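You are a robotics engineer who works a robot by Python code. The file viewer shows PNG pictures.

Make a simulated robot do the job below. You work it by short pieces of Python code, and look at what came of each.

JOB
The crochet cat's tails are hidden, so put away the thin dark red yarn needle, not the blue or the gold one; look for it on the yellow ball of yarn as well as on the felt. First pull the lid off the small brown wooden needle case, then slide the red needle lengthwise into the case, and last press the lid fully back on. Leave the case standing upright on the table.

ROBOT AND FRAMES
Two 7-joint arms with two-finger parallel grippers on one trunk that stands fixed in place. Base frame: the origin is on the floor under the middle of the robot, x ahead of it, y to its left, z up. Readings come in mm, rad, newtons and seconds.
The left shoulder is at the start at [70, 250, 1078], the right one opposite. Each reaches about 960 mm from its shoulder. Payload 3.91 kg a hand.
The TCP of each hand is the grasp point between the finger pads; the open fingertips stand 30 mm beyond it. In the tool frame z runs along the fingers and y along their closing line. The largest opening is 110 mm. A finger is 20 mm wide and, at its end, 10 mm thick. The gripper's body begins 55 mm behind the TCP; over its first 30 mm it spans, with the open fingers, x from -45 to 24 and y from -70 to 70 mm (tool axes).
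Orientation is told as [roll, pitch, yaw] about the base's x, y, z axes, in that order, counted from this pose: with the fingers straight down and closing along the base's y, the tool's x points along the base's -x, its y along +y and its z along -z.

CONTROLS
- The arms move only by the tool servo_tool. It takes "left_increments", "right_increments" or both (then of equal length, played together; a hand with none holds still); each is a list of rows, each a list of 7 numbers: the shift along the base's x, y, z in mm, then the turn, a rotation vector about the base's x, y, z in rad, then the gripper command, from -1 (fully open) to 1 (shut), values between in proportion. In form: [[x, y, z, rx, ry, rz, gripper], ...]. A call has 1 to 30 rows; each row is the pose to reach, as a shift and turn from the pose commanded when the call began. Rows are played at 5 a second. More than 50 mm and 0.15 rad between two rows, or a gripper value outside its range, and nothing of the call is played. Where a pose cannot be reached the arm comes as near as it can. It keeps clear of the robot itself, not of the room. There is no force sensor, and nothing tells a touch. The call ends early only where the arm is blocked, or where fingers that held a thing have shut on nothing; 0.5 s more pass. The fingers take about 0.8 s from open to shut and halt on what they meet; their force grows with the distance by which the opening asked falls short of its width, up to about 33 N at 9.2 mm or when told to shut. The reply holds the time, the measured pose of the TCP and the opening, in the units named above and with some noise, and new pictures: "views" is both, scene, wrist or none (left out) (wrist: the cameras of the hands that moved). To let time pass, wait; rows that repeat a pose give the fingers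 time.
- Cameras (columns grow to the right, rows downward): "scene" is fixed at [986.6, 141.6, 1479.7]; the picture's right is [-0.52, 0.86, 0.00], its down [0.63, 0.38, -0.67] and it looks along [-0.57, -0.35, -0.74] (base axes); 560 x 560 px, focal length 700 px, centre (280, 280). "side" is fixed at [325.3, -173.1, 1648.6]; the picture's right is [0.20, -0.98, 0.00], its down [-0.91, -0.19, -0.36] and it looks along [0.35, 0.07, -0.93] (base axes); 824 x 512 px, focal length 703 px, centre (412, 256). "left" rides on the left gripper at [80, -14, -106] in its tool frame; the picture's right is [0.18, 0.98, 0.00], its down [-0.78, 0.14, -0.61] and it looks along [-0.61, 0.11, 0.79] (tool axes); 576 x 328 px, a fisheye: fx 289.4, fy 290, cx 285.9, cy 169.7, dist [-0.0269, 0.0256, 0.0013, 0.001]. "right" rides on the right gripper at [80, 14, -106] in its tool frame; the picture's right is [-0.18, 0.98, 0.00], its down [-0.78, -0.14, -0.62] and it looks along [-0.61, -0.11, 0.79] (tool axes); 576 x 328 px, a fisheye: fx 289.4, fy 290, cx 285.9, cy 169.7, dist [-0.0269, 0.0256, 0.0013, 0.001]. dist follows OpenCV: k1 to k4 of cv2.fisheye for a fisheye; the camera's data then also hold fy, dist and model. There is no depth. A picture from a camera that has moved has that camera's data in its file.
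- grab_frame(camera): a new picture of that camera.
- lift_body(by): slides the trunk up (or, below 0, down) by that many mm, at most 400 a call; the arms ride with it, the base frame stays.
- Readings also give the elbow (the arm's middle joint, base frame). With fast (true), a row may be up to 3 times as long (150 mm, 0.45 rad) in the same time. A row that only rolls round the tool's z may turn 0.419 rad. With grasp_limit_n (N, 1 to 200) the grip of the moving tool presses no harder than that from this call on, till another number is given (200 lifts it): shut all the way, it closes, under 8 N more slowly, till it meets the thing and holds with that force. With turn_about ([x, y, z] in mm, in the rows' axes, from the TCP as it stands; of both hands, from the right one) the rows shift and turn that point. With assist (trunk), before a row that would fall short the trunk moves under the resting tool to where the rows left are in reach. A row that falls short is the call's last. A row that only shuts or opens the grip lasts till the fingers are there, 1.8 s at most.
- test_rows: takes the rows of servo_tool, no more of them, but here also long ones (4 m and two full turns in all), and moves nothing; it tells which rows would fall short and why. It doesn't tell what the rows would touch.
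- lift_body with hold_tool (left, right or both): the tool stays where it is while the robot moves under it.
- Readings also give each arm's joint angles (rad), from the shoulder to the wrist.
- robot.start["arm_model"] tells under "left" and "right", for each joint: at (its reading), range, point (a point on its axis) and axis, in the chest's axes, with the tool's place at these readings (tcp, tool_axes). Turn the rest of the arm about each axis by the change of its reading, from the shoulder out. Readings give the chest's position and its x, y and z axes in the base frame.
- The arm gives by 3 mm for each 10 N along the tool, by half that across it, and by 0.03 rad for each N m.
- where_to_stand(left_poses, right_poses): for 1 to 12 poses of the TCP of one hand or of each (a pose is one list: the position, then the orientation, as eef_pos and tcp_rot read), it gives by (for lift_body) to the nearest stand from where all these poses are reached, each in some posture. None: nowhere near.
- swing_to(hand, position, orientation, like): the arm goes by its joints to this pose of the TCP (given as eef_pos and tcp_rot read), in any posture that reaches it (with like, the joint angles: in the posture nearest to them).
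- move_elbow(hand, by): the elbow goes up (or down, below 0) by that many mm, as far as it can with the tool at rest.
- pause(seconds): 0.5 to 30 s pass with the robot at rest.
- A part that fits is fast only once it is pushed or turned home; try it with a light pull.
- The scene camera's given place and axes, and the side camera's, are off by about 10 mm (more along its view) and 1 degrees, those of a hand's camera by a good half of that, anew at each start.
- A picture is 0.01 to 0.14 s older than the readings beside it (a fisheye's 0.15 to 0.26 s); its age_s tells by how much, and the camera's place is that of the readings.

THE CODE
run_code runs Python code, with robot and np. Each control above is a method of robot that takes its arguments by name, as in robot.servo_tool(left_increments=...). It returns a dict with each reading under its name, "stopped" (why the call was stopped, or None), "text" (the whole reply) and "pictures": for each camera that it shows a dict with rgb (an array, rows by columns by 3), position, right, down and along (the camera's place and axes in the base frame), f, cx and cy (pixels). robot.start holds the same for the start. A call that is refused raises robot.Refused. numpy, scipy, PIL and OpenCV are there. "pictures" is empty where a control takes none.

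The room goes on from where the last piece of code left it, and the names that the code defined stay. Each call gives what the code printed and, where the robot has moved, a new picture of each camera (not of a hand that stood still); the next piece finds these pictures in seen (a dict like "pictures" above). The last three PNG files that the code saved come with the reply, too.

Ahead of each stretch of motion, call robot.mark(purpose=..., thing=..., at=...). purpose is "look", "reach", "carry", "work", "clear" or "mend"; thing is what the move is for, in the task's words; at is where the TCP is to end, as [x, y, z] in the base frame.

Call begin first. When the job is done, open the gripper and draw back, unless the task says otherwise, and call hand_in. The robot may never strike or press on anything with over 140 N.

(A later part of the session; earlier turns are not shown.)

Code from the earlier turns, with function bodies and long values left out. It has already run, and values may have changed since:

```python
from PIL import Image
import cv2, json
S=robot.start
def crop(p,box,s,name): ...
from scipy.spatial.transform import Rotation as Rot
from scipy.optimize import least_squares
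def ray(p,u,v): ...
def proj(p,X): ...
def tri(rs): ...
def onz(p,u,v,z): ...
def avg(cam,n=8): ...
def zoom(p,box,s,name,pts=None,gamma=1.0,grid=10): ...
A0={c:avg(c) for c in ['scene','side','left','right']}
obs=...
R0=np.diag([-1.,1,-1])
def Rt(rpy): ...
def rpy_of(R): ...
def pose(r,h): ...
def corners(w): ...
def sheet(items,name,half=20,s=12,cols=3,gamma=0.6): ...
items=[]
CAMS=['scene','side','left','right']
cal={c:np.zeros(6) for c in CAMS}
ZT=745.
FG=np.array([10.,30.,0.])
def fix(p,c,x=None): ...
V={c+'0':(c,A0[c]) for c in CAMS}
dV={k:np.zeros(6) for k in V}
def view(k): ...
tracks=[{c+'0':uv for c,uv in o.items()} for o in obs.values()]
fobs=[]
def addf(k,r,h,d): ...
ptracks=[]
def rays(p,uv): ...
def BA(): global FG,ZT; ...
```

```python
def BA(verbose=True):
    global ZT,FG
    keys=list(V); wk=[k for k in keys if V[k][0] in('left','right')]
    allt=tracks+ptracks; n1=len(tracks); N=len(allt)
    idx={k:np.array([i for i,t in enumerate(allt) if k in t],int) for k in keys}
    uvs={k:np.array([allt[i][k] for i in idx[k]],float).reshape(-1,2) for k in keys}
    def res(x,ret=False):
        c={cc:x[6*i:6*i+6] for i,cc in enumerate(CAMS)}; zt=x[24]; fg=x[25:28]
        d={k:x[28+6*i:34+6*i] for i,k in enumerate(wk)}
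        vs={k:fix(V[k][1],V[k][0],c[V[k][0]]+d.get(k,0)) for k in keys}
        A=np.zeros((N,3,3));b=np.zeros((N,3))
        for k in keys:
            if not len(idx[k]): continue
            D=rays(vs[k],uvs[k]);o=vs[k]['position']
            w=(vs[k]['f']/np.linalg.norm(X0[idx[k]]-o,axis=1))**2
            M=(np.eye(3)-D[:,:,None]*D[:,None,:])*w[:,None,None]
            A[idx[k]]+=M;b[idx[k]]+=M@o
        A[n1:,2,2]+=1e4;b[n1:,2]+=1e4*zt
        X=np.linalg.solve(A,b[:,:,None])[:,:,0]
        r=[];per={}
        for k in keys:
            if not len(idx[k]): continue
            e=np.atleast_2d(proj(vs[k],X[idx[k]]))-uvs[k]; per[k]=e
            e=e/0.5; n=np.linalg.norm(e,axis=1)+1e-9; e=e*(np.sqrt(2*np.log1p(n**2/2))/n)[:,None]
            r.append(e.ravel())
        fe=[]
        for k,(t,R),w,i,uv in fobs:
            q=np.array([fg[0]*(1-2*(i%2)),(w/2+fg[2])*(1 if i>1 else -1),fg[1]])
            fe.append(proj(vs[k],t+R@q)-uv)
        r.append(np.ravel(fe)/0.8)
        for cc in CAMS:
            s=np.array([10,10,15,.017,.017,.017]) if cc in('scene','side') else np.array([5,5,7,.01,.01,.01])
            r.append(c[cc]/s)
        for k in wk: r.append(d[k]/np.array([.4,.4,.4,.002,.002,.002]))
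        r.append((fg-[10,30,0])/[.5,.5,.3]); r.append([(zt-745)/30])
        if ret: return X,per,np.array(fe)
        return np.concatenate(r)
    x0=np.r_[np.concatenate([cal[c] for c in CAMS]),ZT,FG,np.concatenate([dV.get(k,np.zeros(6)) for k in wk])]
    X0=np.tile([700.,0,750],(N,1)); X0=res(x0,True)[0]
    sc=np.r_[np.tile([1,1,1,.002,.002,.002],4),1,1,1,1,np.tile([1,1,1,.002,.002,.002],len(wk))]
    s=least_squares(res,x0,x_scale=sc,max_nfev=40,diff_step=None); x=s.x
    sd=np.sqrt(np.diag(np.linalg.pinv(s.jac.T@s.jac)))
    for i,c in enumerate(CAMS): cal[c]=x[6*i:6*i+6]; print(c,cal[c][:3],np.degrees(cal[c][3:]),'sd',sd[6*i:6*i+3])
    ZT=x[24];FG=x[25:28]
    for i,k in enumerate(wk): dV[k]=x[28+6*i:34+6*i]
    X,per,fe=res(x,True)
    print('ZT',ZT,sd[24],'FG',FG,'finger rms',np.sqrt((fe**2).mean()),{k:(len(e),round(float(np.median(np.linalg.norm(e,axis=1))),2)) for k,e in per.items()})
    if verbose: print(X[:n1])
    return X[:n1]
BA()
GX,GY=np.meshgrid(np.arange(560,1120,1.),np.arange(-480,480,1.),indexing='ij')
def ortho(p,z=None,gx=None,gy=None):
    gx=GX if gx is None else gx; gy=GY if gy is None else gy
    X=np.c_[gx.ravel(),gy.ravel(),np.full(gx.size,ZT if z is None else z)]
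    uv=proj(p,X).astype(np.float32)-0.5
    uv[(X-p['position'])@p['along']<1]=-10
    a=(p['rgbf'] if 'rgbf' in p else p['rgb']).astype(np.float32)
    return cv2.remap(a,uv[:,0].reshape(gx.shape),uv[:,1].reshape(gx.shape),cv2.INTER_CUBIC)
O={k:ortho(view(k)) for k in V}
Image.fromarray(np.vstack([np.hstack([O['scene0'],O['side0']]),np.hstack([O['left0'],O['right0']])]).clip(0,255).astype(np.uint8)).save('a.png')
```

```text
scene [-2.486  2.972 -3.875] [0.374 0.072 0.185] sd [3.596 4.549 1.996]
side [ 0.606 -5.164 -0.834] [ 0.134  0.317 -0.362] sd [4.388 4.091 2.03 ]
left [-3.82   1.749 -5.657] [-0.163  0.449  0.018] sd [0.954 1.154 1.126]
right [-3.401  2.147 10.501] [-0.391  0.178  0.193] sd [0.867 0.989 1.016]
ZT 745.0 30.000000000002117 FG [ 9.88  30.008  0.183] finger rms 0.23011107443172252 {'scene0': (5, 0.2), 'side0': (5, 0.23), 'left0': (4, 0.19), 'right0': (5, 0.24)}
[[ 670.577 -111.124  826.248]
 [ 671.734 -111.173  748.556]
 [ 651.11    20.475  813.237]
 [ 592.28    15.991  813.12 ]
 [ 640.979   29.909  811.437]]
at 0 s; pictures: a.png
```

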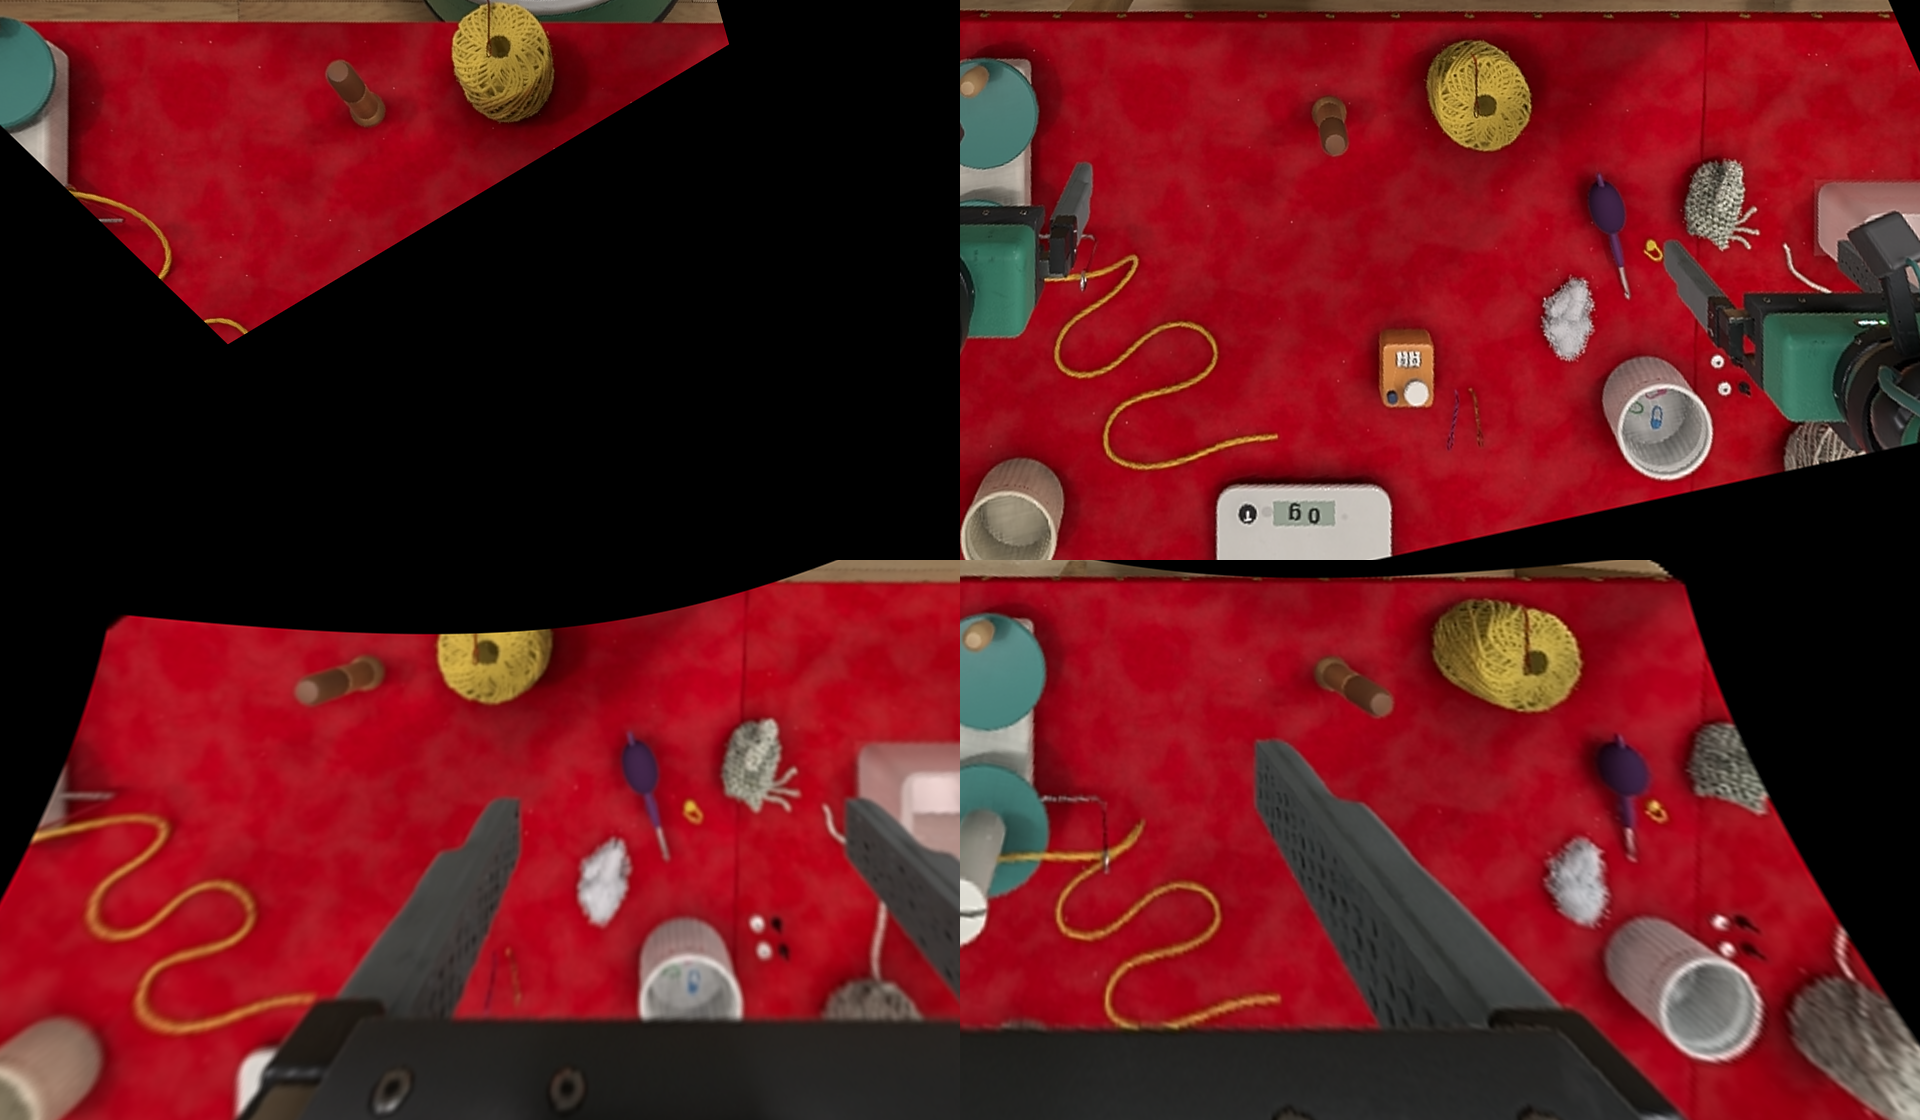

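```python
def feltmask(o):
    r,g,b=o[...,0],o[...,1],o[...,2]
    m=((r>55)&(g<0.38*r)&(b<0.45*r)&(b>g-3)).astype(np.uint8)
    m=cv2.morphologyEx(m,cv2.MORPH_CLOSE,np.ones((3,3),np.uint8))
    return cv2.erode(m,np.ones((7,7),np.uint8))
def feat(o):
    g=o[...,1]+0.5*o[...,0]+o[...,2]
    return cv2.GaussianBlur(g,(0,0),1.3)-cv2.GaussianBlur(g,(0,0),5)
def match_felt(keys,ref='side0',step=30,hw=18,sr=7,thr=0.8):
    global ptracks
    vs={k:view(k) for k in keys}; O={k:ortho(vs[k]) for k in keys}
    F={k:feat(O[k]) for k in keys}; M={k:feltmask(O[k]) for k in keys}
    out=[]
    for i in range(48,400,step):
        for j in range(80,900,step):
            if not M[ref][i-hw:i+hw+1,j-hw:j+hw+1].all(): continue
            T=F[ref][i-hw:i+hw+1,j-hw:j+hw+1]; tr={ref:proj(vs[ref],[GX[i,j],GY[i,j],ZT])}
            for k in keys:
                if k==ref or not M[k][i-hw-3:i+hw+4,j-hw-3:j+hw+4].all(): continue
                c=cv2.matchTemplate(F[k][i-hw-sr:i+hw+sr+1,j-hw-sr:j+hw+sr+1],T,cv2.TM_CCOEFF_NORMED)
                a,b=np.unravel_index(c.argmax(),c.shape)
                if c[a,b]<thr or not(0<a<2*sr and 0<b<2*sr): continue
                g=np.array([c[a+1,b]-c[a-1,b],c[a,b+1]-c[a,b-1]])/2
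                hxy=(c[a+1,b+1]+c[a-1,b-1]-c[a+1,b-1]-c[a-1,b+1])/4
                H=np.array([[c[a+1,b]+c[a-1,b]-2*c[a,b],hxy],[hxy,c[a,b+1]+c[a,b-1]-2*c[a,b]]])
                d=-np.linalg.solve(H,g)
                tr[k]=proj(vs[k],[GX[i,j]+a-sr+d[0],GY[i,j]+b-sr+d[1],ZT])
            if len(tr)>1: out.append(tr)
    ptracks=out; print(len(out),'felt tracks')
ZT=748.
for it in range(2):
    match_felt(list(V)); Xs=BA()
def ring(c,r,z,n=48): a=np.linspace(0,2*np.pi,n,endpoint=False); return np.c_[c[0]+r*np.cos(a),c[1]+r*np.sin(a),np.full(n,z)]
C=Xs[0][:2].copy(); ZTOP=Xs[0][2]
rg=np.vstack([ring(C,9.3,ZTOP),ring(C,12.5,ZTOP-6),ring(C,12.5,ZT+40),ring(C,12.5,ZT+6),ring(C,17.5,ZT)])
sheet([(view(k),proj(view(k),[*C,ZT+38]),proj(view(k),rg)) for k in V],'a.png',half=34,s=10,cols=2)
```

```text
144 felt tracks
scene [-1.491  6.256 -2.13 ] [0.674 0.004 0.031] sd [1.715 1.784 1.123]
side [ 2.189 -4.807  0.566] [ 0.172  0.18  -0.324] sd [1.549 1.649 0.833]
left [-3.757  2.196 -6.258] [-0.037  0.449 -0.056] sd [0.526 0.664 0.888]
right [-3.755  2.386  9.684] [-0.345  0.269  0.225] sd [0.519 0.627 0.833]
ZT 749.0715430321211 1.0524136855350696 FG [ 9.9   30.01   0.367] finger rms 0.2986431267413978 {'scene0': (52, 0.07), 'side0': (149, 0.04), 'left0': (98, 0.05), 'right0': (89, 0.06)}
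[[ 669.97  -110.731  827.68 ]
 [ 670.923 -110.734  750.584]
 [ 650.418   20.481  815.079]
 [ 591.797   15.848  815.167]
 [ 640.304   29.865  813.334]]
144 felt tracks
scene [-1.587  6.653 -1.951] [0.712 0.013 0.013] sd [1.567 1.565 0.931]
side [ 2.387 -5.129  0.514] [ 0.145  0.165 -0.319] sd [1.525 1.586 0.822]
left [-3.772  2.274 -6.346] [-0.015  0.454 -0.046] sd [0.526 0.655 0.86 ]
right [-3.766  2.452  9.683] [-0.319  0.272  0.227] sd [0.515 0.619 0.826]
ZT 749.0955724201602 1.0025615301590498 FG [ 9.9   30.011  0.379] finger rms 0.29946524131296914 {'scene0': (59, 0.08), 'side0': (149, 0.04), 'left0': (98, 0.05), 'right0': (89, 0.06)}
[[ 669.828 -110.72   827.735]
 [ 670.734 -110.715  750.671]
 [ 650.273   20.476  815.17 ]
 [ 591.662   15.827  815.302]
 [ 640.158   29.858  813.431]]
at 0 s; pictures: a.png
```

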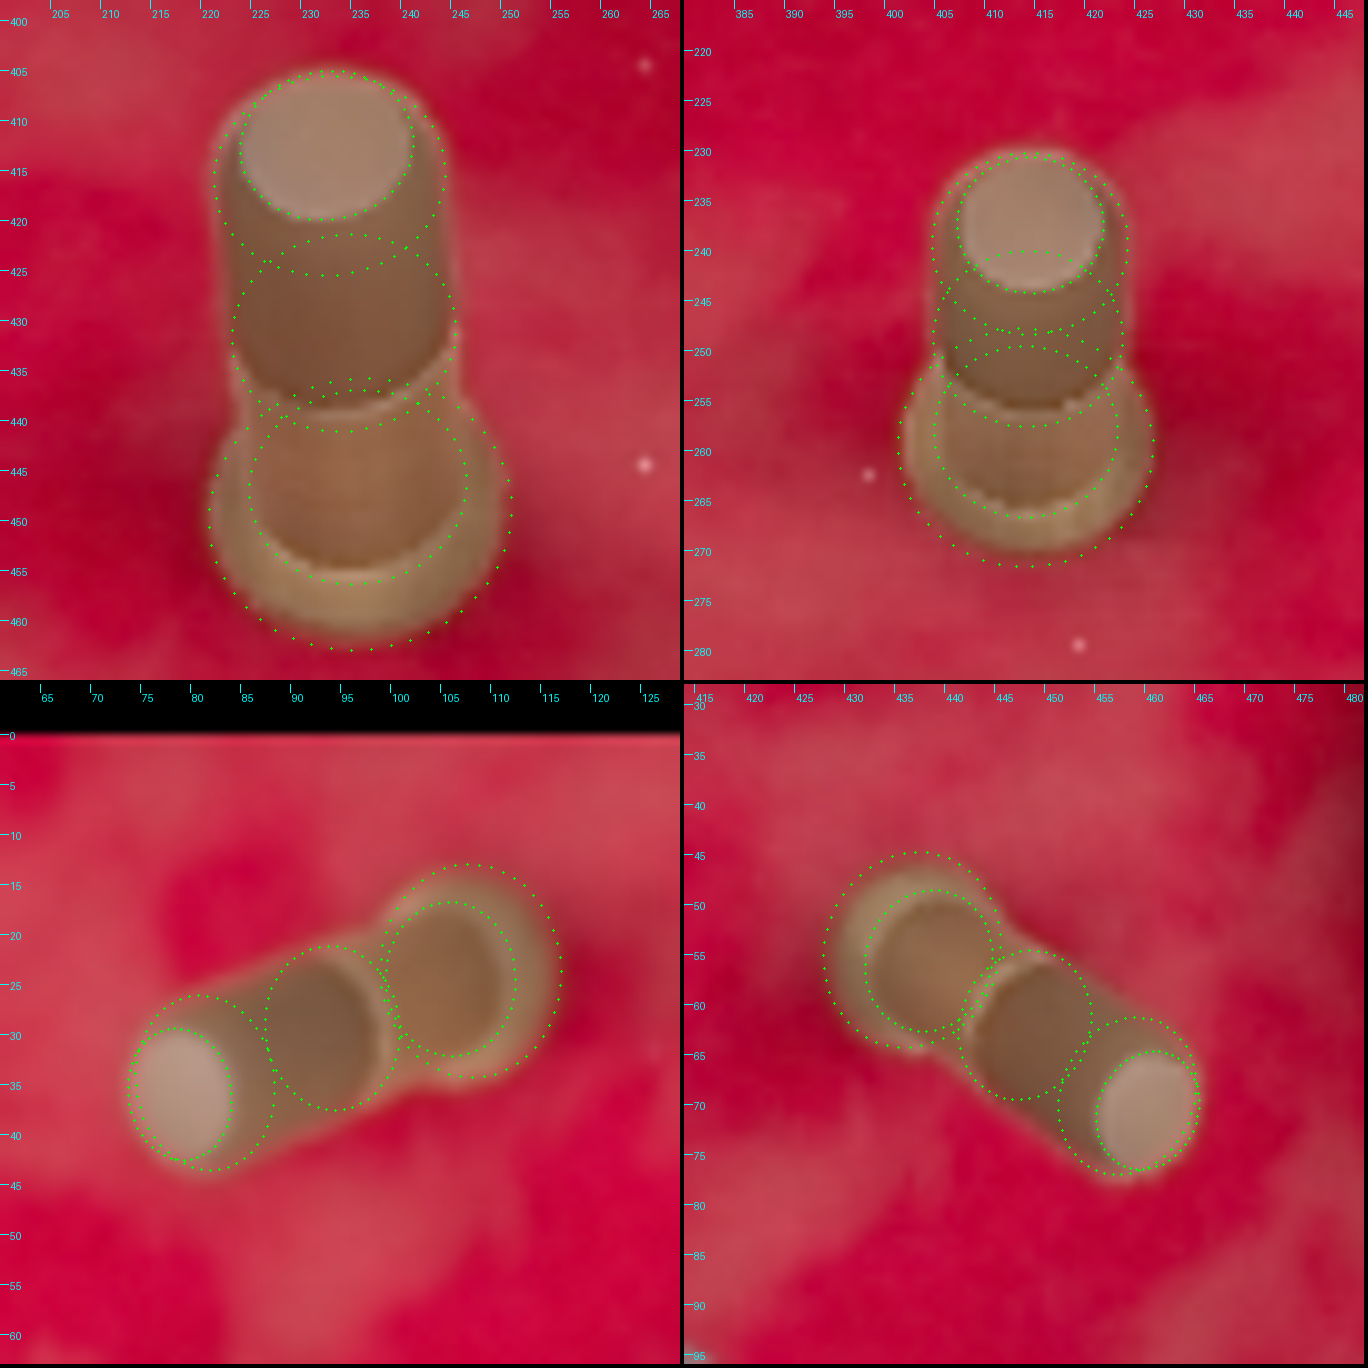

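```python
from scipy.interpolate import PchipInterpolator
cmd={'left':[np.array([666.3,168.7,1051.0]),R0.copy(),110.],'right':[np.array([596.8,-353.1,1087.5]),R0.copy(),110.]}
def Ry(d): return Rot.from_euler('y',d,degrees=True).as_matrix()
def Rz(d): return Rot.from_euler('z',d,degrees=True).as_matrix()
def Rx(d): return Rot.from_euler('x',d,degrees=True).as_matrix()
def tcp_for(X,R,q=(0,0,30)): return np.array(X,float)-R@np.array(q,float)
def ease(n):
    s=np.arange(1,n+1)/n; return 0.35*s+0.65*(0.5-0.5*np.cos(np.pi*s))
def slerp(Ra,Rb,s): return Rot.from_rotvec(Rot.from_matrix(Rb@Ra.T).as_rotvec()*s).as_matrix()@Ra
def line(a,b,n,ctrl=None,ez=True):
    out=[]
    for s in (ease(n) if ez else np.arange(1,n+1)/n):
        pts=[a[0]]+[np.array(c,float) for c in (ctrl or [])]+[b[0]]
        while len(pts)>1: pts=[p*(1-s)+q*s for p,q in zip(pts[:-1],pts[1:])]
        out.append([pts[0],slerp(a[1],b[1],s),a[2]+(b[2]-a[2])*s])
    return out
def rows(h,ps,base=None):
    t,R,_=base or cmd[h]
    return [[*map(float,p-t),*map(float,Rot.from_matrix(Q@R.T).as_rotvec()),float(np.clip(1-2*w/110,-1,1))] for p,Q,w in ps]
def chk(h,ps):
    q=[cmd[h]]+ps
    return round(max(np.linalg.norm(a[0]-b[0]) for a,b in zip(q[:-1],q[1:])),1),round(max(Rot.from_matrix(a[1]@b[1].T).magnitude() for a,b in zip(q[:-1],q[1:])),3)
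def test(left=None,right=None):
    kw={h+'_increments':rows(h,ps) for h,ps in(('left',left),('right',right)) if ps}
    for h,ps in(('left',left),('right',right)):
        if ps: print(h,'max step',chk(h,ps))
    print(robot.test_rows(**kw)['text'])
LOG=[]
def go(left=None,right=None,**k):
    global last
    kw={h+'_increments':rows(h,ps) for h,ps in(('left',left),('right',right)) if ps}
    r=robot.servo_tool(**kw,**k); last=r
    for h,ps in(('left',left),('right',right)):
        if ps: cmd[h]=[ps[-1][0].copy(),ps[-1][1].copy(),ps[-1][2]]
    LOG.append((r,{h:list(cmd[h]) for h in cmd}))
    print('t',r['time'],'stopped',r['stopped'])
    if r['stopped']: print(r['text'])
    for h in cmd:
        t,R=pose(r,h); print(h,t,'err',t-cmd[h][0],Rot.from_matrix(R@cmd[h][1].T).as_rotvec(),'w',r[h+'_width'],'q',r[h+'_joint angles'],'elbow',r[h+'_elbow'])
    return r
RH=Ry(-60)@R0; print(RH)
L_hold=tcp_for([C[0]+7,C[1],ZT+21],RH)
L_pre=L_hold-65*RH[:,2]
R_pre=np.array([C[0],C[1]-25,ZTOP+30+75])
pl=line(cmd['left'],[L_pre,RH,55.],14,ctrl=[[580,-70,930]])
pr=line(cmd['right'],[R_pre,R0,55.],14)
print(L_hold,L_pre,R_pre)
test(pl,pr)
test(pl+[[L_hold,RH,50]],pr+[[np.array([*C,ZT+84]),R0,50]])
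for a,b in zip(pl,pr): print(a[0],a[0]-190*a[1][:,2],b[0])
```

```text
[[-0.5    0.     0.866]
 [ 0.     1.     0.   ]
 [-0.866  0.    -0.5  ]]
[ 650.847 -110.72   785.096] [ 594.556 -110.72   817.596] [ 669.828 -135.72   932.735]
left max step (np.float64(39.6), 0.102)
right max step (np.float64(26.9), 0.0)
every row is in reach
left max step (np.float64(65.0), 0.102)
right max step (np.float64(102.7), 0.0)
every row is in reach
[ 660.689  153.092 1042.988] [ 654.095  153.092 1232.873] [ 599.221 -345.894 1082.37 ]
[ 652.796  130.802 1031.169] [ 636.464  130.802 1220.466] [ 602.802 -335.235 1074.781]
[ 643.264  103.26  1015.874] [ 614.346  103.26  1203.661] [ 607.455 -321.383 1064.919]
[632.907  72.332 997.612] [ 589.062   72.332 1182.484] [ 613.039 -304.762 1053.085]
[622.598  40.091 977.046] [ 562.186   40.091 1157.186] [ 619.365 -285.932 1039.679]
[613.151   8.563 954.945] [ 535.384    8.563 1128.301] [ 626.207 -265.565 1025.179]
[605.214 -20.505 932.149] [ 510.214  -20.505 1096.694] [ 633.314 -244.41  1010.117]
[599.187 -45.823 909.516] [ 487.94   -45.823 1063.542] [ 640.421 -223.255  995.056]
[595.19  -66.654 887.879] [ 469.389  -66.654 1030.267] [ 647.263 -202.888  980.555]
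[593.069 -82.821 868.01 ] [454.888 -82.821 998.417] [ 653.589 -184.058  967.149]
[592.455 -94.623 850.579] [444.286 -94.623 969.516] [ 659.173 -167.437  955.316]
[ 592.844 -102.69   836.13 ] [ 437.075 -102.69   944.922] [ 663.826 -153.586  945.454]
[ 593.702 -107.803  825.057] [ 432.553 -107.803  925.711] [ 667.407 -142.926  937.865]
[ 594.556 -110.72   817.596] [ 430.011 -110.72   912.596] [ 669.828 -135.72   932.735]
at 0 s; pictures: scene, side
```

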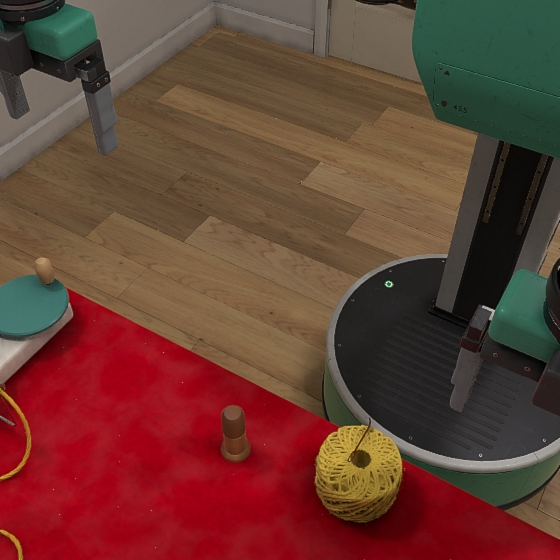

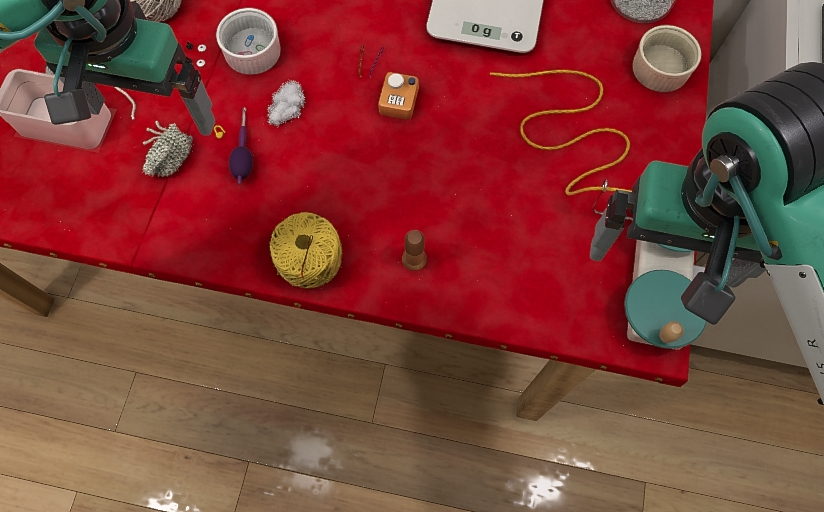

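```python
robot.mark(purpose='reach',thing='needle case and its lid',at=L_pre.tolist())
r1=go(pl,pr)
def snap(tag,cams=('left','right'),n=6):
    out={}
    for c in cams:
        p=avg(c,n); out[c]=p
        if c in('left','right'): V[c+tag]=(c,p); dV[c+tag]=np.zeros(6)
    return out
A1=snap('1',CAMS)
for h in ['left','right']:
    t,R=pose(r1,h); p=A1[h]; print(h,R.T@(p['position']-t),cmd[h][1].T@(p['position']-cmd[h][0]),cmd[h][1].T@p['along'])
```

```text
t 4.2 stopped None
left [ 594.1 -110.   817.3] err [-0.456  0.72  -0.296] [-0.     0.003 -0.005] w 53.7 q [1.548, -0.007, -1.981, 1.728, -2.684, 1.522, -1.133] elbow [468.7, 227.8, 1060.5]
right [ 667.7 -135.1  932.9] err [-2.128  0.62   0.165] [ 0.003 -0.001 -0.001] w 55.1 q [1.658, 0.497, -1.58, 1.442, -1.501, 1.607, -2.194] elbow [428.5, -424.7, 1110.0]
left [  80.041  -14.847 -108.96 ] [  80.205  -13.48  -109.527] [-0.603  0.105  0.791]
right [  79.907   13.639 -106.34 ] [  82.128   14.02  -106.465] [-0.607 -0.108  0.787]
at 4 s; pictures: scene, right, left, side
```

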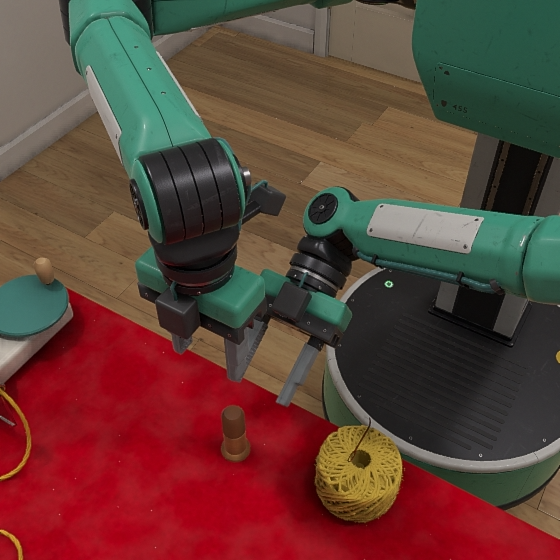

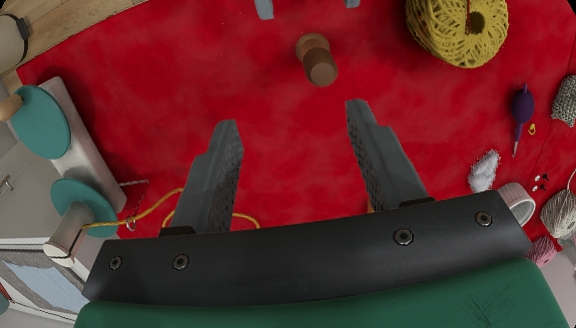

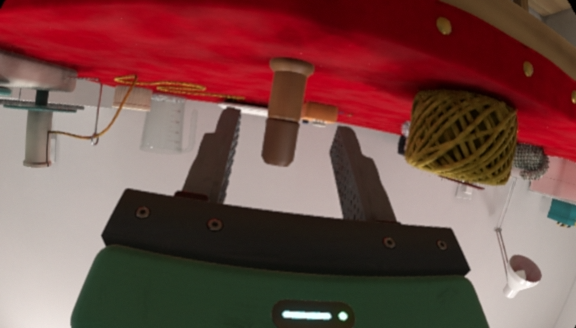

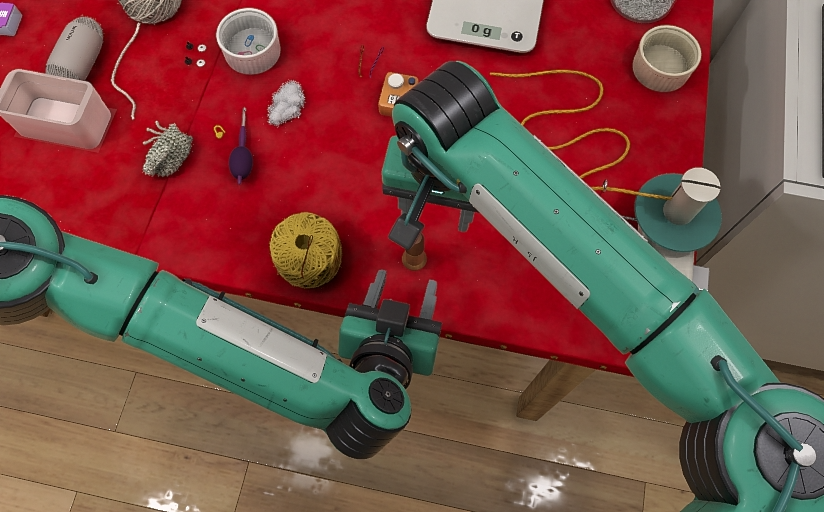

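```python
for h in ['left','right']: print(seen[h]['position'],A1[h]['position'],seen[h]['along'],A1[h]['along'])
print(r1['text'])
items=[]
for c,h in [('left','left'),('right','right'),('right','left')]:
    t,R=pose(r1,h); X=t+corners(r1[h+'_width'])@R.T; p=view(c+'1'); uv=proj(p,X); print(c,h,uv.ravel())
    items+= [(p,uv[:2].mean(0),uv[:2]),(p,uv[2:].mean(0),uv[2:])]
sheet(items,'a.png',half=24,s=10,cols=3)
rg=np.vstack([ring(C,9.3,ZTOP),ring(C,12.5,ZTOP-6),ring(C,12.5,ZT+44),ring(C,12.5,ZT+7),ring(C,17,ZT)])
sheet([(view(k),proj(view(k),[*C,ZT+38]),proj(view(k),rg)) for k in ['left1','right1']],'b.png',half=60,s=7,cols=2)
sheet([(view(k),proj(view(k),[630,30,790]),proj(view(k),Xs[2:5])) for k in ['left1','right1']],'c.png',half=66,s=7,cols=2)
```

```text
[ 459.6 -124.2  802.9] [ 459.6 -124.2  802.9] [0.986 0.105 0.127] [0.986 0.105 0.127]
[ 587.7 -121.7 1039.2] [ 587.7 -121.7 1039.2] [ 0.607 -0.108 -0.787] [ 0.607 -0.108 -0.787]
time: 4.2
left_eef_pos: [594.1, -110.0, 817.3]
left_tcp_rot: [-0.001, -1.044, -0.004]
left_width: 53.7
left_joint angles: [1.548, -0.007, -1.981, 1.728, -2.684, 1.522, -1.133]
left_elbow: [468.7, 227.8, 1060.5]
right_eef_pos: [667.7, -135.1, 932.9]
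right_tcp_rot: [0.003, -0.001, -0.001]
right_width: 55.1
right_joint angles: [1.658, 0.497, -1.58, 1.442, -1.501, 1.607, -2.194]
right_elbow: [428.5, -424.7, 1110.0]
left joints allow a turn about the tool's z of: [2.269, -4.363]
right joints allow a turn about the tool's z of: [5.236, -0.698]
trunk travel left (down, up): [-513.0, 427.0]
chest position: [4.6, -2.1, 1077.5]
chest axes: [[1.0, 0.0, -0.0045], [0.0, 1.0, 0.001], [0.0045, -0.001, 1.0]]
left left [246.747 106.243 242.901 136.401 339.753 121.841 330.637 150.001]
right right [236.572 116.377 246.322 148.151 344.371  98.869 347.13  132.661]
right left [274.777   2.663 276.695  17.206 341.517  -6.535 347.48    7.571]
at 4 s; pictures: a.png, b.png, c.png
```

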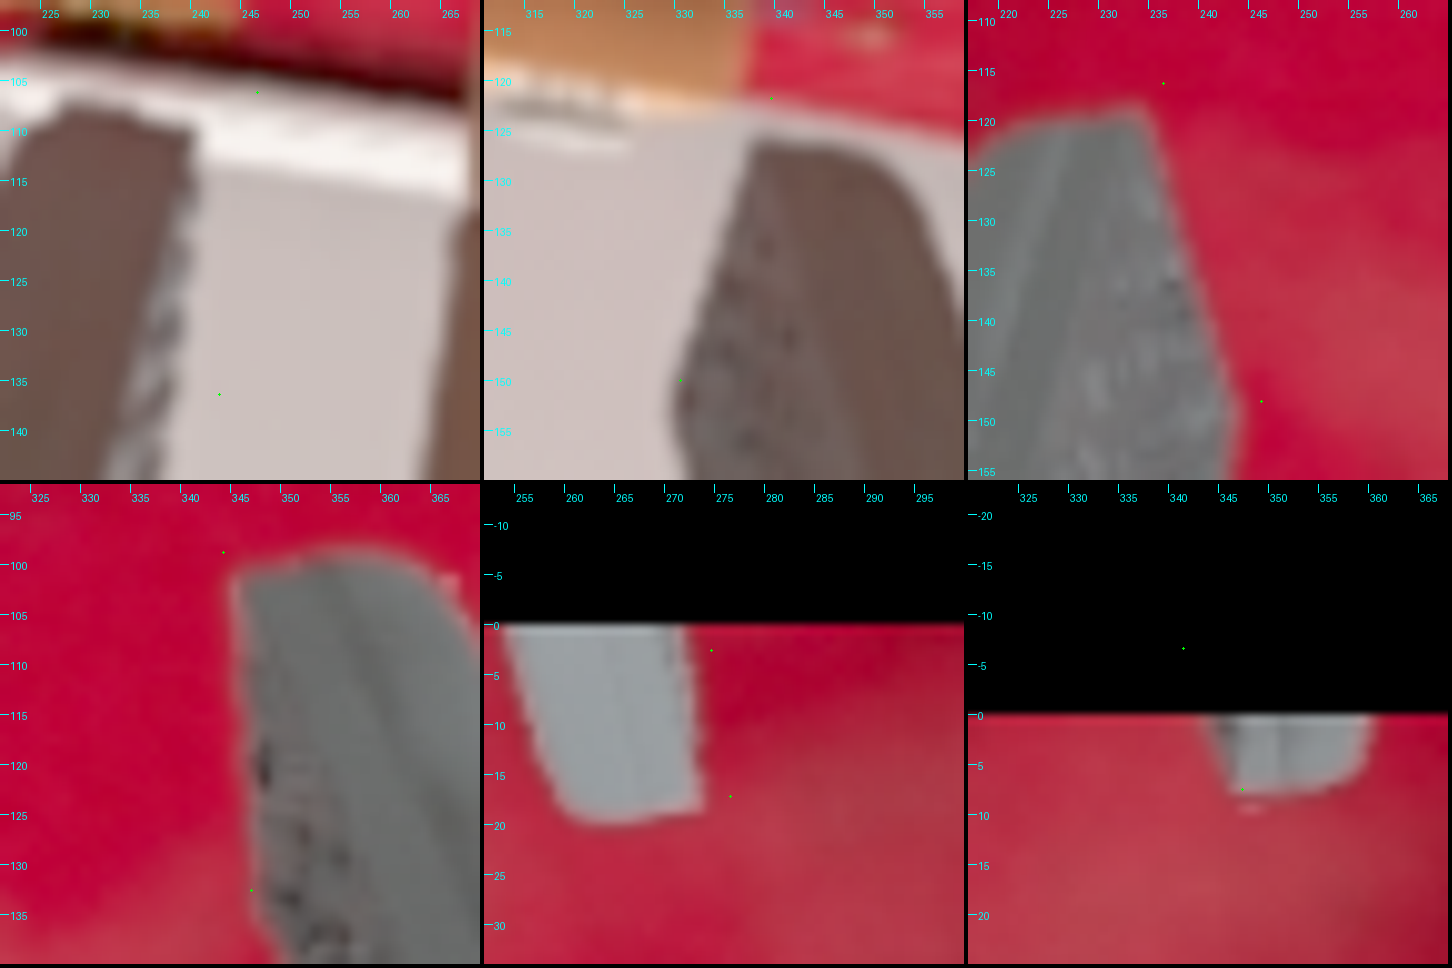

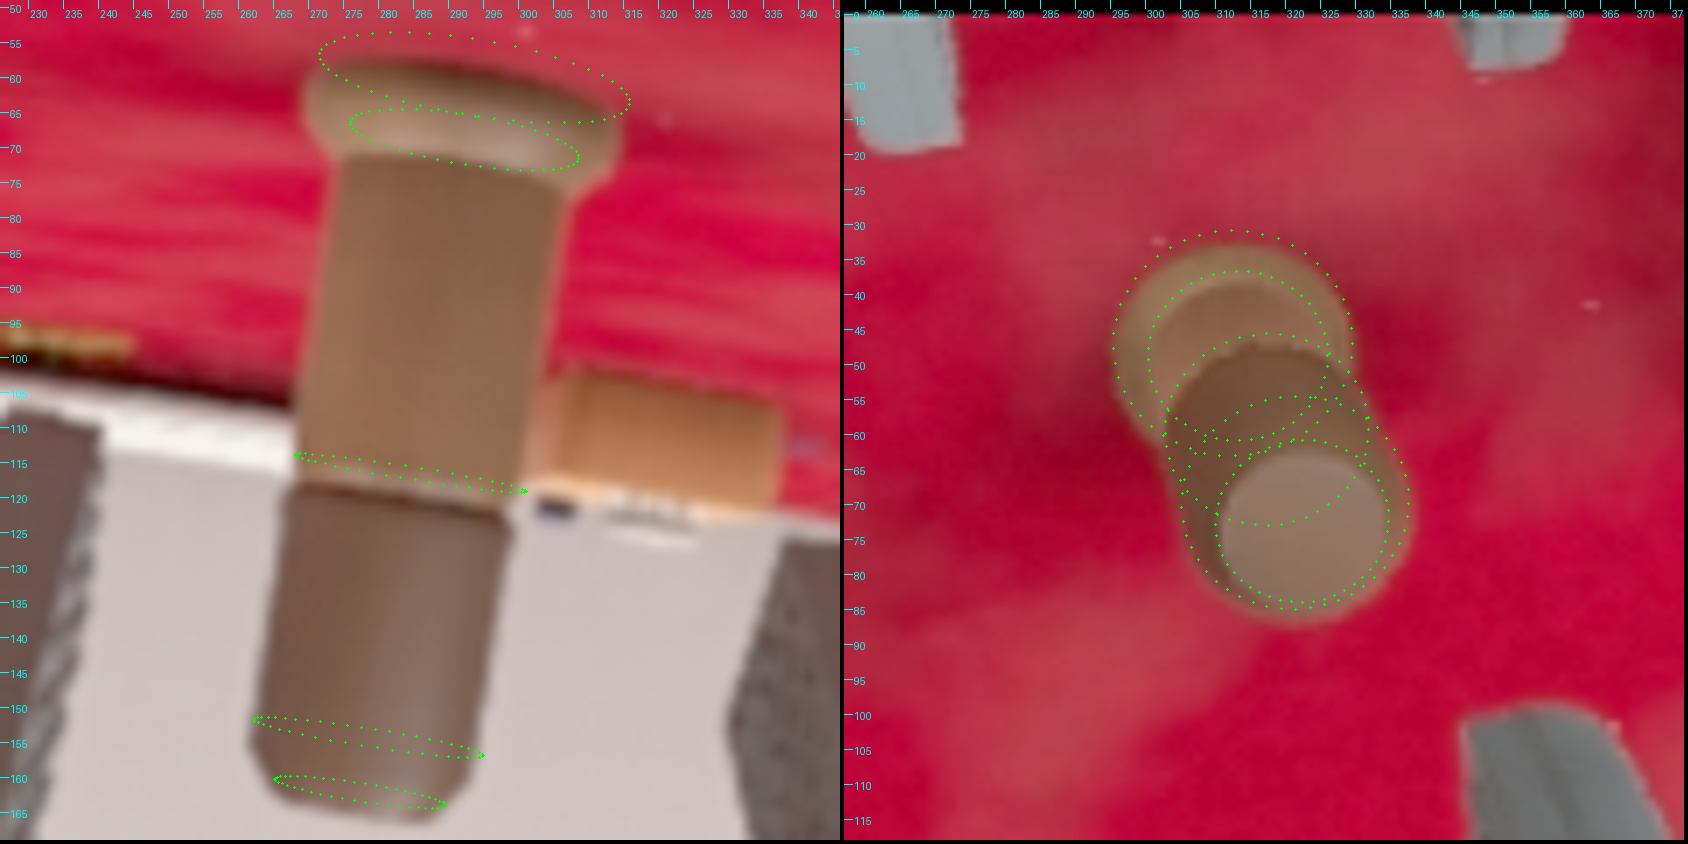

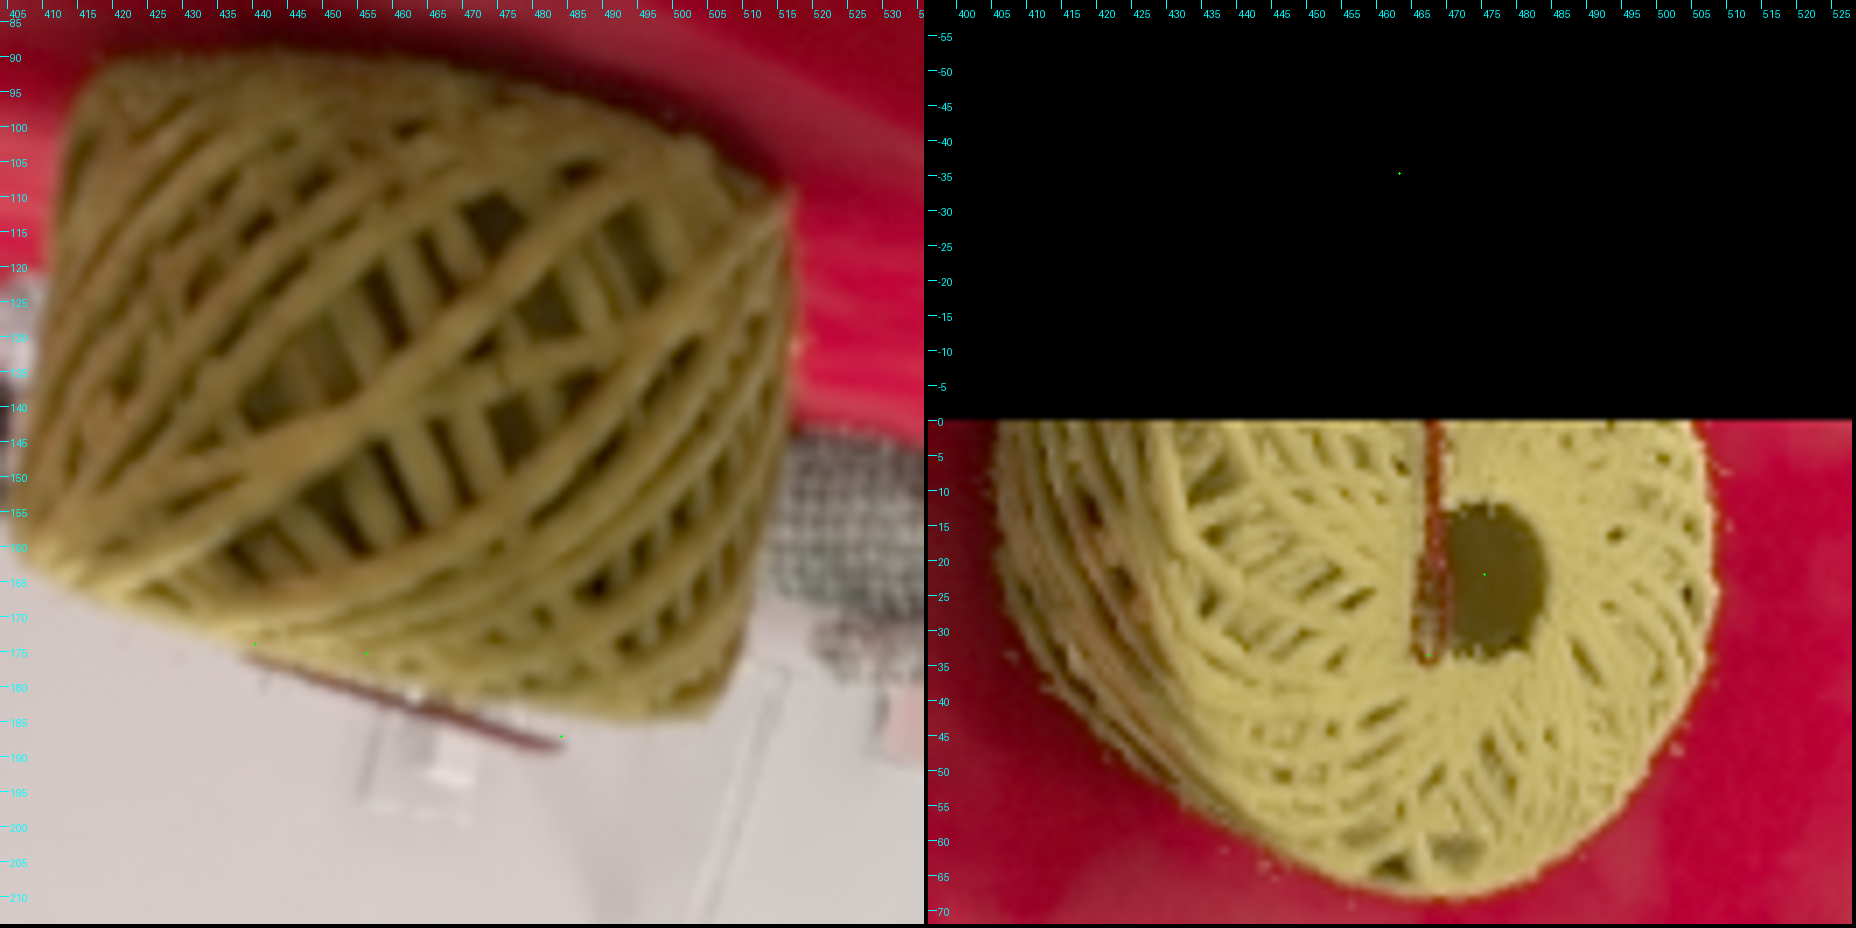

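```python
def nomM(h):
    s=1 if h=='left' else -1
    al=np.array([-0.606,0.108*s,0.788]); al/=np.linalg.norm(al)
    ri=np.array([0.178*s,0.984,0]); ri-=al*(ri@al); ri/=np.linalg.norm(ri)
    return np.array([80,-14.*s,-106]),np.c_[ri,np.cross(al,ri),al]
NOM={h:nomM(h) for h in cmd}
HP={}  # key hand+tag -> dict(read,cmd,w,d)
def addhp(h,tag,r,c=None):
    HP[h+tag]=dict(h=h,read=pose(r,h),cmd=(c or cmd[h])[:2],w=r[h+'_width'],d=np.zeros(7))
addhp('left','0',S,[np.array([666.3,168.7,1051.0]),R0]); addhp('right','0',S,[np.array([596.8,-353.1,1087.5]),R0])
addhp('left','1',r1); addhp('right','1',r1)
def hand(k,d=None):
    d=HP[k]['d'] if d is None else d; t,R=HP[k]['read']
    return t+d[:3],Rot.from_rotvec(d[3:6]).as_matrix()@R,HP[k]['w']+d[6]
def camview(p,h,t,R,x=None):
    x=cal[h] if x is None else x; o,M=NOM[h]
    q=dict(p); q['position']=t+R@(o+M@x[:3]); q['right'],q['down'],q['along']=(R@M@Rot.from_rotvec(x[3:]).as_matrix()).T; return q
def view(k,c=None,d=None):
    cc,p=V[k]; x=cal[cc] if c is None else c[cc]
    if cc in('scene','side'): return fix(p,cc,x)
    t,R,_=hand(k,None if d is None else d[k]); return camview(p,cc,t,R,x)
FO=[]
def addf(k,hk,d):
    for i,uv in d.items(): FO.append((k,hk,i,np.array(uv)))
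addf('left0','left0',{0:(192.4,102.1),1:(192.8,132.3),2:(381.8,133.0),3:(370.8,159.6)})
addf('right0','right0',{0:(186.1,128.6),1:(198.2,157.5),2:(397.0,94.3),3:(396.5,128.0)})
addf('scene0','left0',{1:(461.3,412.3)}); addf('scene0','right0',{0:(30.0,110.7),1:(16.7,119.8),3:(98.7,153.7)})
addf('side0','left0',{0:(200.7,134.8),2:(98.7,115.0),3:(105.0,99.0)}); addf('side0','right0',{2:(600.7,261.5)})
addf('left1','left1',{0:(241.6,109.6),2:(337.6,125.7),3:(329.0,152.5)})
addf('right1','right1',{0:(234.6,118.0),1:(244.5,149.5),2:(344.9,100.7),3:(347.2,134.5)})
addf('right1','left1',{1:(274.0,18.7),3:(346.3,8.3)})
def BA(verbose=True):
    global ZT,FG
    keys=list(V); hk=list(HP)
    allt=tracks+ptracks; n1=len(tracks); N=len(allt)
    idx={k:np.array([i for i,t in enumerate(allt) if k in t],int) for k in keys}
    uvs={k:np.array([allt[i][k] for i in idx[k]],float).reshape(-1,2) for k in keys}
    def res(x,ret=False):
        c={cc:x[6*i:6*i+6] for i,cc in enumerate(CAMS)}; zt=x[24]; fg=x[25:28]
        d={k:x[28+7*i:35+7*i] for i,k in enumerate(hk)}
        vs={k:view(k,c,d) for k in keys}; hs={k:hand(k,d[k]) for k in hk}
        A=np.zeros((N,3,3));b=np.zeros((N,3))
        for k in keys:
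            if not len(idx[k]): continue
            D=rays(vs[k],uvs[k]);o=vs[k]['position']
            w=(vs[k]['f']/np.linalg.norm(X0[idx[k]]-o,axis=1))**2
            M=(np.eye(3)-D[:,:,None]*D[:,None,:])*w[:,None,None]
            A[idx[k]]+=M;b[idx[k]]+=M@o
        A[n1:,2,2]+=1e4;b[n1:,2]+=1e4*zt
        X=np.linalg.solve(A,b[:,:,None])[:,:,0]
        r=[];per={}
        for k in keys:
            if not len(idx[k]): continue
            e=np.atleast_2d(proj(vs[k],X[idx[k]]))-uvs[k]; per[k]=e
            e=e/np.where(idx[k]<n1,0.4,0.2)[:,None]; n=np.linalg.norm(e,axis=1)+1e-9; e=e*(np.sqrt(2*np.log1p(n**2/2))/n)[:,None]
            r.append(e.ravel())
        fe=[]
        for k,h,i,uv in FO:
            t,R,w=hs[h]
            q=np.array([fg[0]*(1-2*(i%2)),(w/2+fg[2])*(1 if i>1 else -1),fg[1]])
            fe.append(proj(vs[k],t+R@q)-uv)
        r.append(np.ravel(fe)/0.6)
        for cc in CAMS:
            s=np.array([10,10,15,.017,.017,.017]) if cc in('scene','side') else np.array([5,5,7,.01,.01,.01])
            r.append(c[cc]/s)
        for k in hk:
            r.append(d[k]/np.array([.7,.7,.7,.003,.003,.003,.5]))
            t,R,w=hs[k]
            if HP[k]['cmd'] is not None:
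                r.append((t-HP[k]['cmd'][0])/1.5); r.append(Rot.from_matrix(R@HP[k]['cmd'][1].T).as_rotvec()/.006)
        r.append((fg-[10,30,0])/[.5,.5,.5]); r.append([(zt-745)/30])
        if ret: return X,per,np.array(fe)
        return np.concatenate(r)
    x0=np.r_[np.concatenate([cal[c] for c in CAMS]),ZT,FG,np.concatenate([HP[k]['d'] for k in hk])]
    X0=np.tile([700.,0,750],(N,1)); X0=res(x0,True)[0]
    sc=np.r_[np.tile([1,1,1,.002,.002,.002],4),1,1,1,1,np.tile([1,1,1,.002,.002,.002,1],len(hk))]
    s=least_squares(res,x0,x_scale=sc,max_nfev=40); x=s.x
    sd=np.sqrt(np.diag(np.linalg.pinv(s.jac.T@s.jac)))
    for i,c in enumerate(CAMS): cal[c]=x[6*i:6*i+6]; print(c,cal[c][:3],np.degrees(cal[c][3:]),'sd',sd[6*i:6*i+3])
    ZT=x[24];FG=x[25:28]
    for i,k in enumerate(hk): HP[k]['d']=x[28+7*i:35+7*i]; print(k,HP[k]['d'])
    X,per,fe=res(x,True)
    print('ZT',ZT,sd[24],'FG',FG,'finger rms',np.sqrt((fe**2).mean()),{k:(len(e),round(float(np.median(np.linalg.norm(e,axis=1))),2)) for k,e in per.items()})
    if verbose: print(X[:n1]); print(fe.round(1).tolist())
    return X[:n1]
tracks[0].update({'right1':(257+(1304-844)/7,-2+530/7),'left1':(276.3,164.0)})
tracks[2].update({'right1':(467.0,35.0),'left1':(438.5,175.7)})
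tracks[3].update({'left1':(484.3,188.7)})
tracks[4].update({'right1':(475.3,23.0)})
BA(False); match_felt([k for k in V if k!='left1']); Xs=BA()
```

```text
scene [-1.359  7.021 -1.932] [ 0.727 -0.001 -0.007] sd [1.106 0.941 1.209]
side [ 2.252 -5.902  0.326] [ 0.107  0.16  -0.328] sd [1.173 0.949 1.339]
left [-2.719  2.072 -7.555] [-0.012  0.603 -0.1  ] sd [0.462 0.536 0.607]
right [-3.803  1.944  9.687] [-0.305  0.264  0.199] sd [0.408 0.498 0.609]
left0 [ 0.201  0.329 -0.018 -0.001  0.    -0.    -0.127]
right0 [ 0.099  0.088 -0.35   0.001 -0.002  0.     0.321]
left1 [-0.104 -0.73   0.348  0.    -0.001  0.002  0.105]
right1 [ 0.148  0.142  0.049  0.     0.001 -0.001 -0.029]
ZT 749.0729673430637 0.6876372022807812 FG [ 9.858 30.006  0.539] finger rms 0.31200727106268816 {'scene0': (59, 0.07), 'side0': (149, 0.04), 'left0': (98, 0.05), 'right0': (89, 0.05), 'left1': (3, 0.24), 'right1': (3, 0.03)}
145 felt tracks
scene [-1.151  7.249 -1.861] [ 0.744 -0.01  -0.018] sd [1.078 0.9   1.193]
side [ 2.517 -6.115  0.453] [ 0.104  0.135 -0.339] sd [1.103 0.915 1.334]
left [-2.73   2.138 -7.636] [ 0.001  0.611 -0.102] sd [0.46  0.533 0.597]
right [-3.865  1.89   9.79 ] [-0.32   0.286  0.211] sd [0.33  0.413 0.573]
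left0 [ 0.25   0.428  0.079 -0.001  0.    -0.    -0.09 ]
right0 [ 0.211  0.267 -0.292  0.001 -0.001  0.001  0.274]
left1 [-0.132 -0.82   0.351  0.    -0.001  0.002  0.126]
right1 [ 0.013 -0.046 -0.108  0.001  0.001 -0.001 -0.046]
ZT 749.341105531413 0.6443177740145336 FG [ 9.853 29.991  0.527] finger rms 0.31901514768061656 {'scene0': (60, 0.07), 'side0': (150, 0.04), 'left0': (98, 0.05), 'right0': (87, 0.05), 'left1': (3, 0.27), 'right1': (67, 0.06)}
[[ 669.896 -110.231  827.76 ]
 [ 670.845 -110.335  750.916]
 [ 650.576   20.392  815.293]
 [ 591.619   16.285  814.76 ]
 [ 640.219   30.09   813.398]]
[[0.3, 0.5], [-0.7, 0.1], [-0.3, 0.6], [-0.2, 0.1], [0.1, -0.2], [0.1, 0.1], [-0.0, 0.3], [-0.3, -0.5], [0.0, 0.3], [0.3, -0.3], [-0.2, -0.1], [-0.2, -0.2], [-0.1, -0.0], [-0.6, 0.3], [-0.1, 0.5], [-0.2, 0.2], [0.1, -0.6], [0.1, -0.8], [-0.3, 0.2], [0.1, 0.5], [-0.1, 0.3], [-0.2, 0.1], [0.1, -0.4], [0.2, -0.3], [0.5, -0.0]]
at 4 s; pictures: none, as the robot has not moved
```

```python
from PIL import ImageDraw
def elev(p,c,hw,z0,z1,s=8,gamma=0.6,u=None,grid=5):
    c=np.array(c[:2],float)
    if u is None:
        d=c-p['position'][:2]; d/=np.linalg.norm(d); u=np.array([d[1],-d[0]])
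    a,z=np.meshgrid(np.arange(-hw,hw,1/s),np.arange(z1,z0,-1/s))
    X=np.c_[c[0]+a.ravel()*u[0],c[1]+a.ravel()*u[1],z.ravel()]
    uv=proj(p,X).astype(np.float32)-0.5
    src=(p['rgbf'] if 'rgbf' in p else p['rgb']).astype(np.float32)
    o=cv2.remap(src,uv[:,0].reshape(a.shape),uv[:,1].reshape(a.shape),cv2.INTER_CUBIC).clip(0,255)
    im=Image.fromarray((255*(o/255)**gamma).astype(np.uint8)); d=ImageDraw.Draw(im)
    for zz in range(int(np.ceil(z0/grid))*grid,int(z1),grid):
        d.text((2,(z1-zz)*s-5),str(zz),fill='blue')
        for aa in range(-int(hw//grid)*grid,int(hw),grid):
            x,y=(aa+hw)*s,(z1-zz)*s; d.line([x-2,y,x+2,y],fill='lime' if aa==0 else 'cyan'); d.line([x,y-2,x,y+2],fill='lime' if aa==0 else 'cyan')
    return im
def plan(p,c,hw,z,s=8,gamma=0.6,grid=5):
    gy,gx=np.meshgrid(c[1]-np.arange(-hw,hw,1/s),c[0]-np.arange(-hw,hw,1/s))
    o=ortho(p,z,gx,gy).clip(0,255)
    im=Image.fromarray((255*(o/255)**gamma).astype(np.uint8)); d=ImageDraw.Draw(im)
    for a in range(-int(hw//grid)*grid,int(hw),grid):
        d.text((2,(a+hw)*s-5),'%.0f'%(c[0]-a),fill='blue'); d.text(((a+hw)*s-8,2),'%.0f'%(c[1]-a),fill='blue')
        for b in range(-int(hw//grid)*grid,int(hw),grid):
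            x,y=(a+hw)*s,(b+hw)*s; d.line([x-2,y,x+2,y],fill='cyan'); d.line([x,y-2,x,y+2],fill='cyan')
    return im
def hcat(ims,name):
    o=Image.new('RGB',(sum(i.width+4 for i in ims),max(i.height for i in ims))); x=0
    for i in ims: o.paste(i,(x,0)); x+=i.width+4
    o.save(name)
C=Xs[0][:2].copy(); ZTOP=Xs[0][2]; BALL=Xs[4].copy()
hcat([elev(view('left1'),C,25,744,835),elev(view('left1'),BALL,56,744,835)],'a.png')
hcat([plan(view(k),(620,20),40,815,s=7) for k in ['scene0','side0','right1']],'b.png')
```

```text
at 4 s; pictures: a.png, b.png
```

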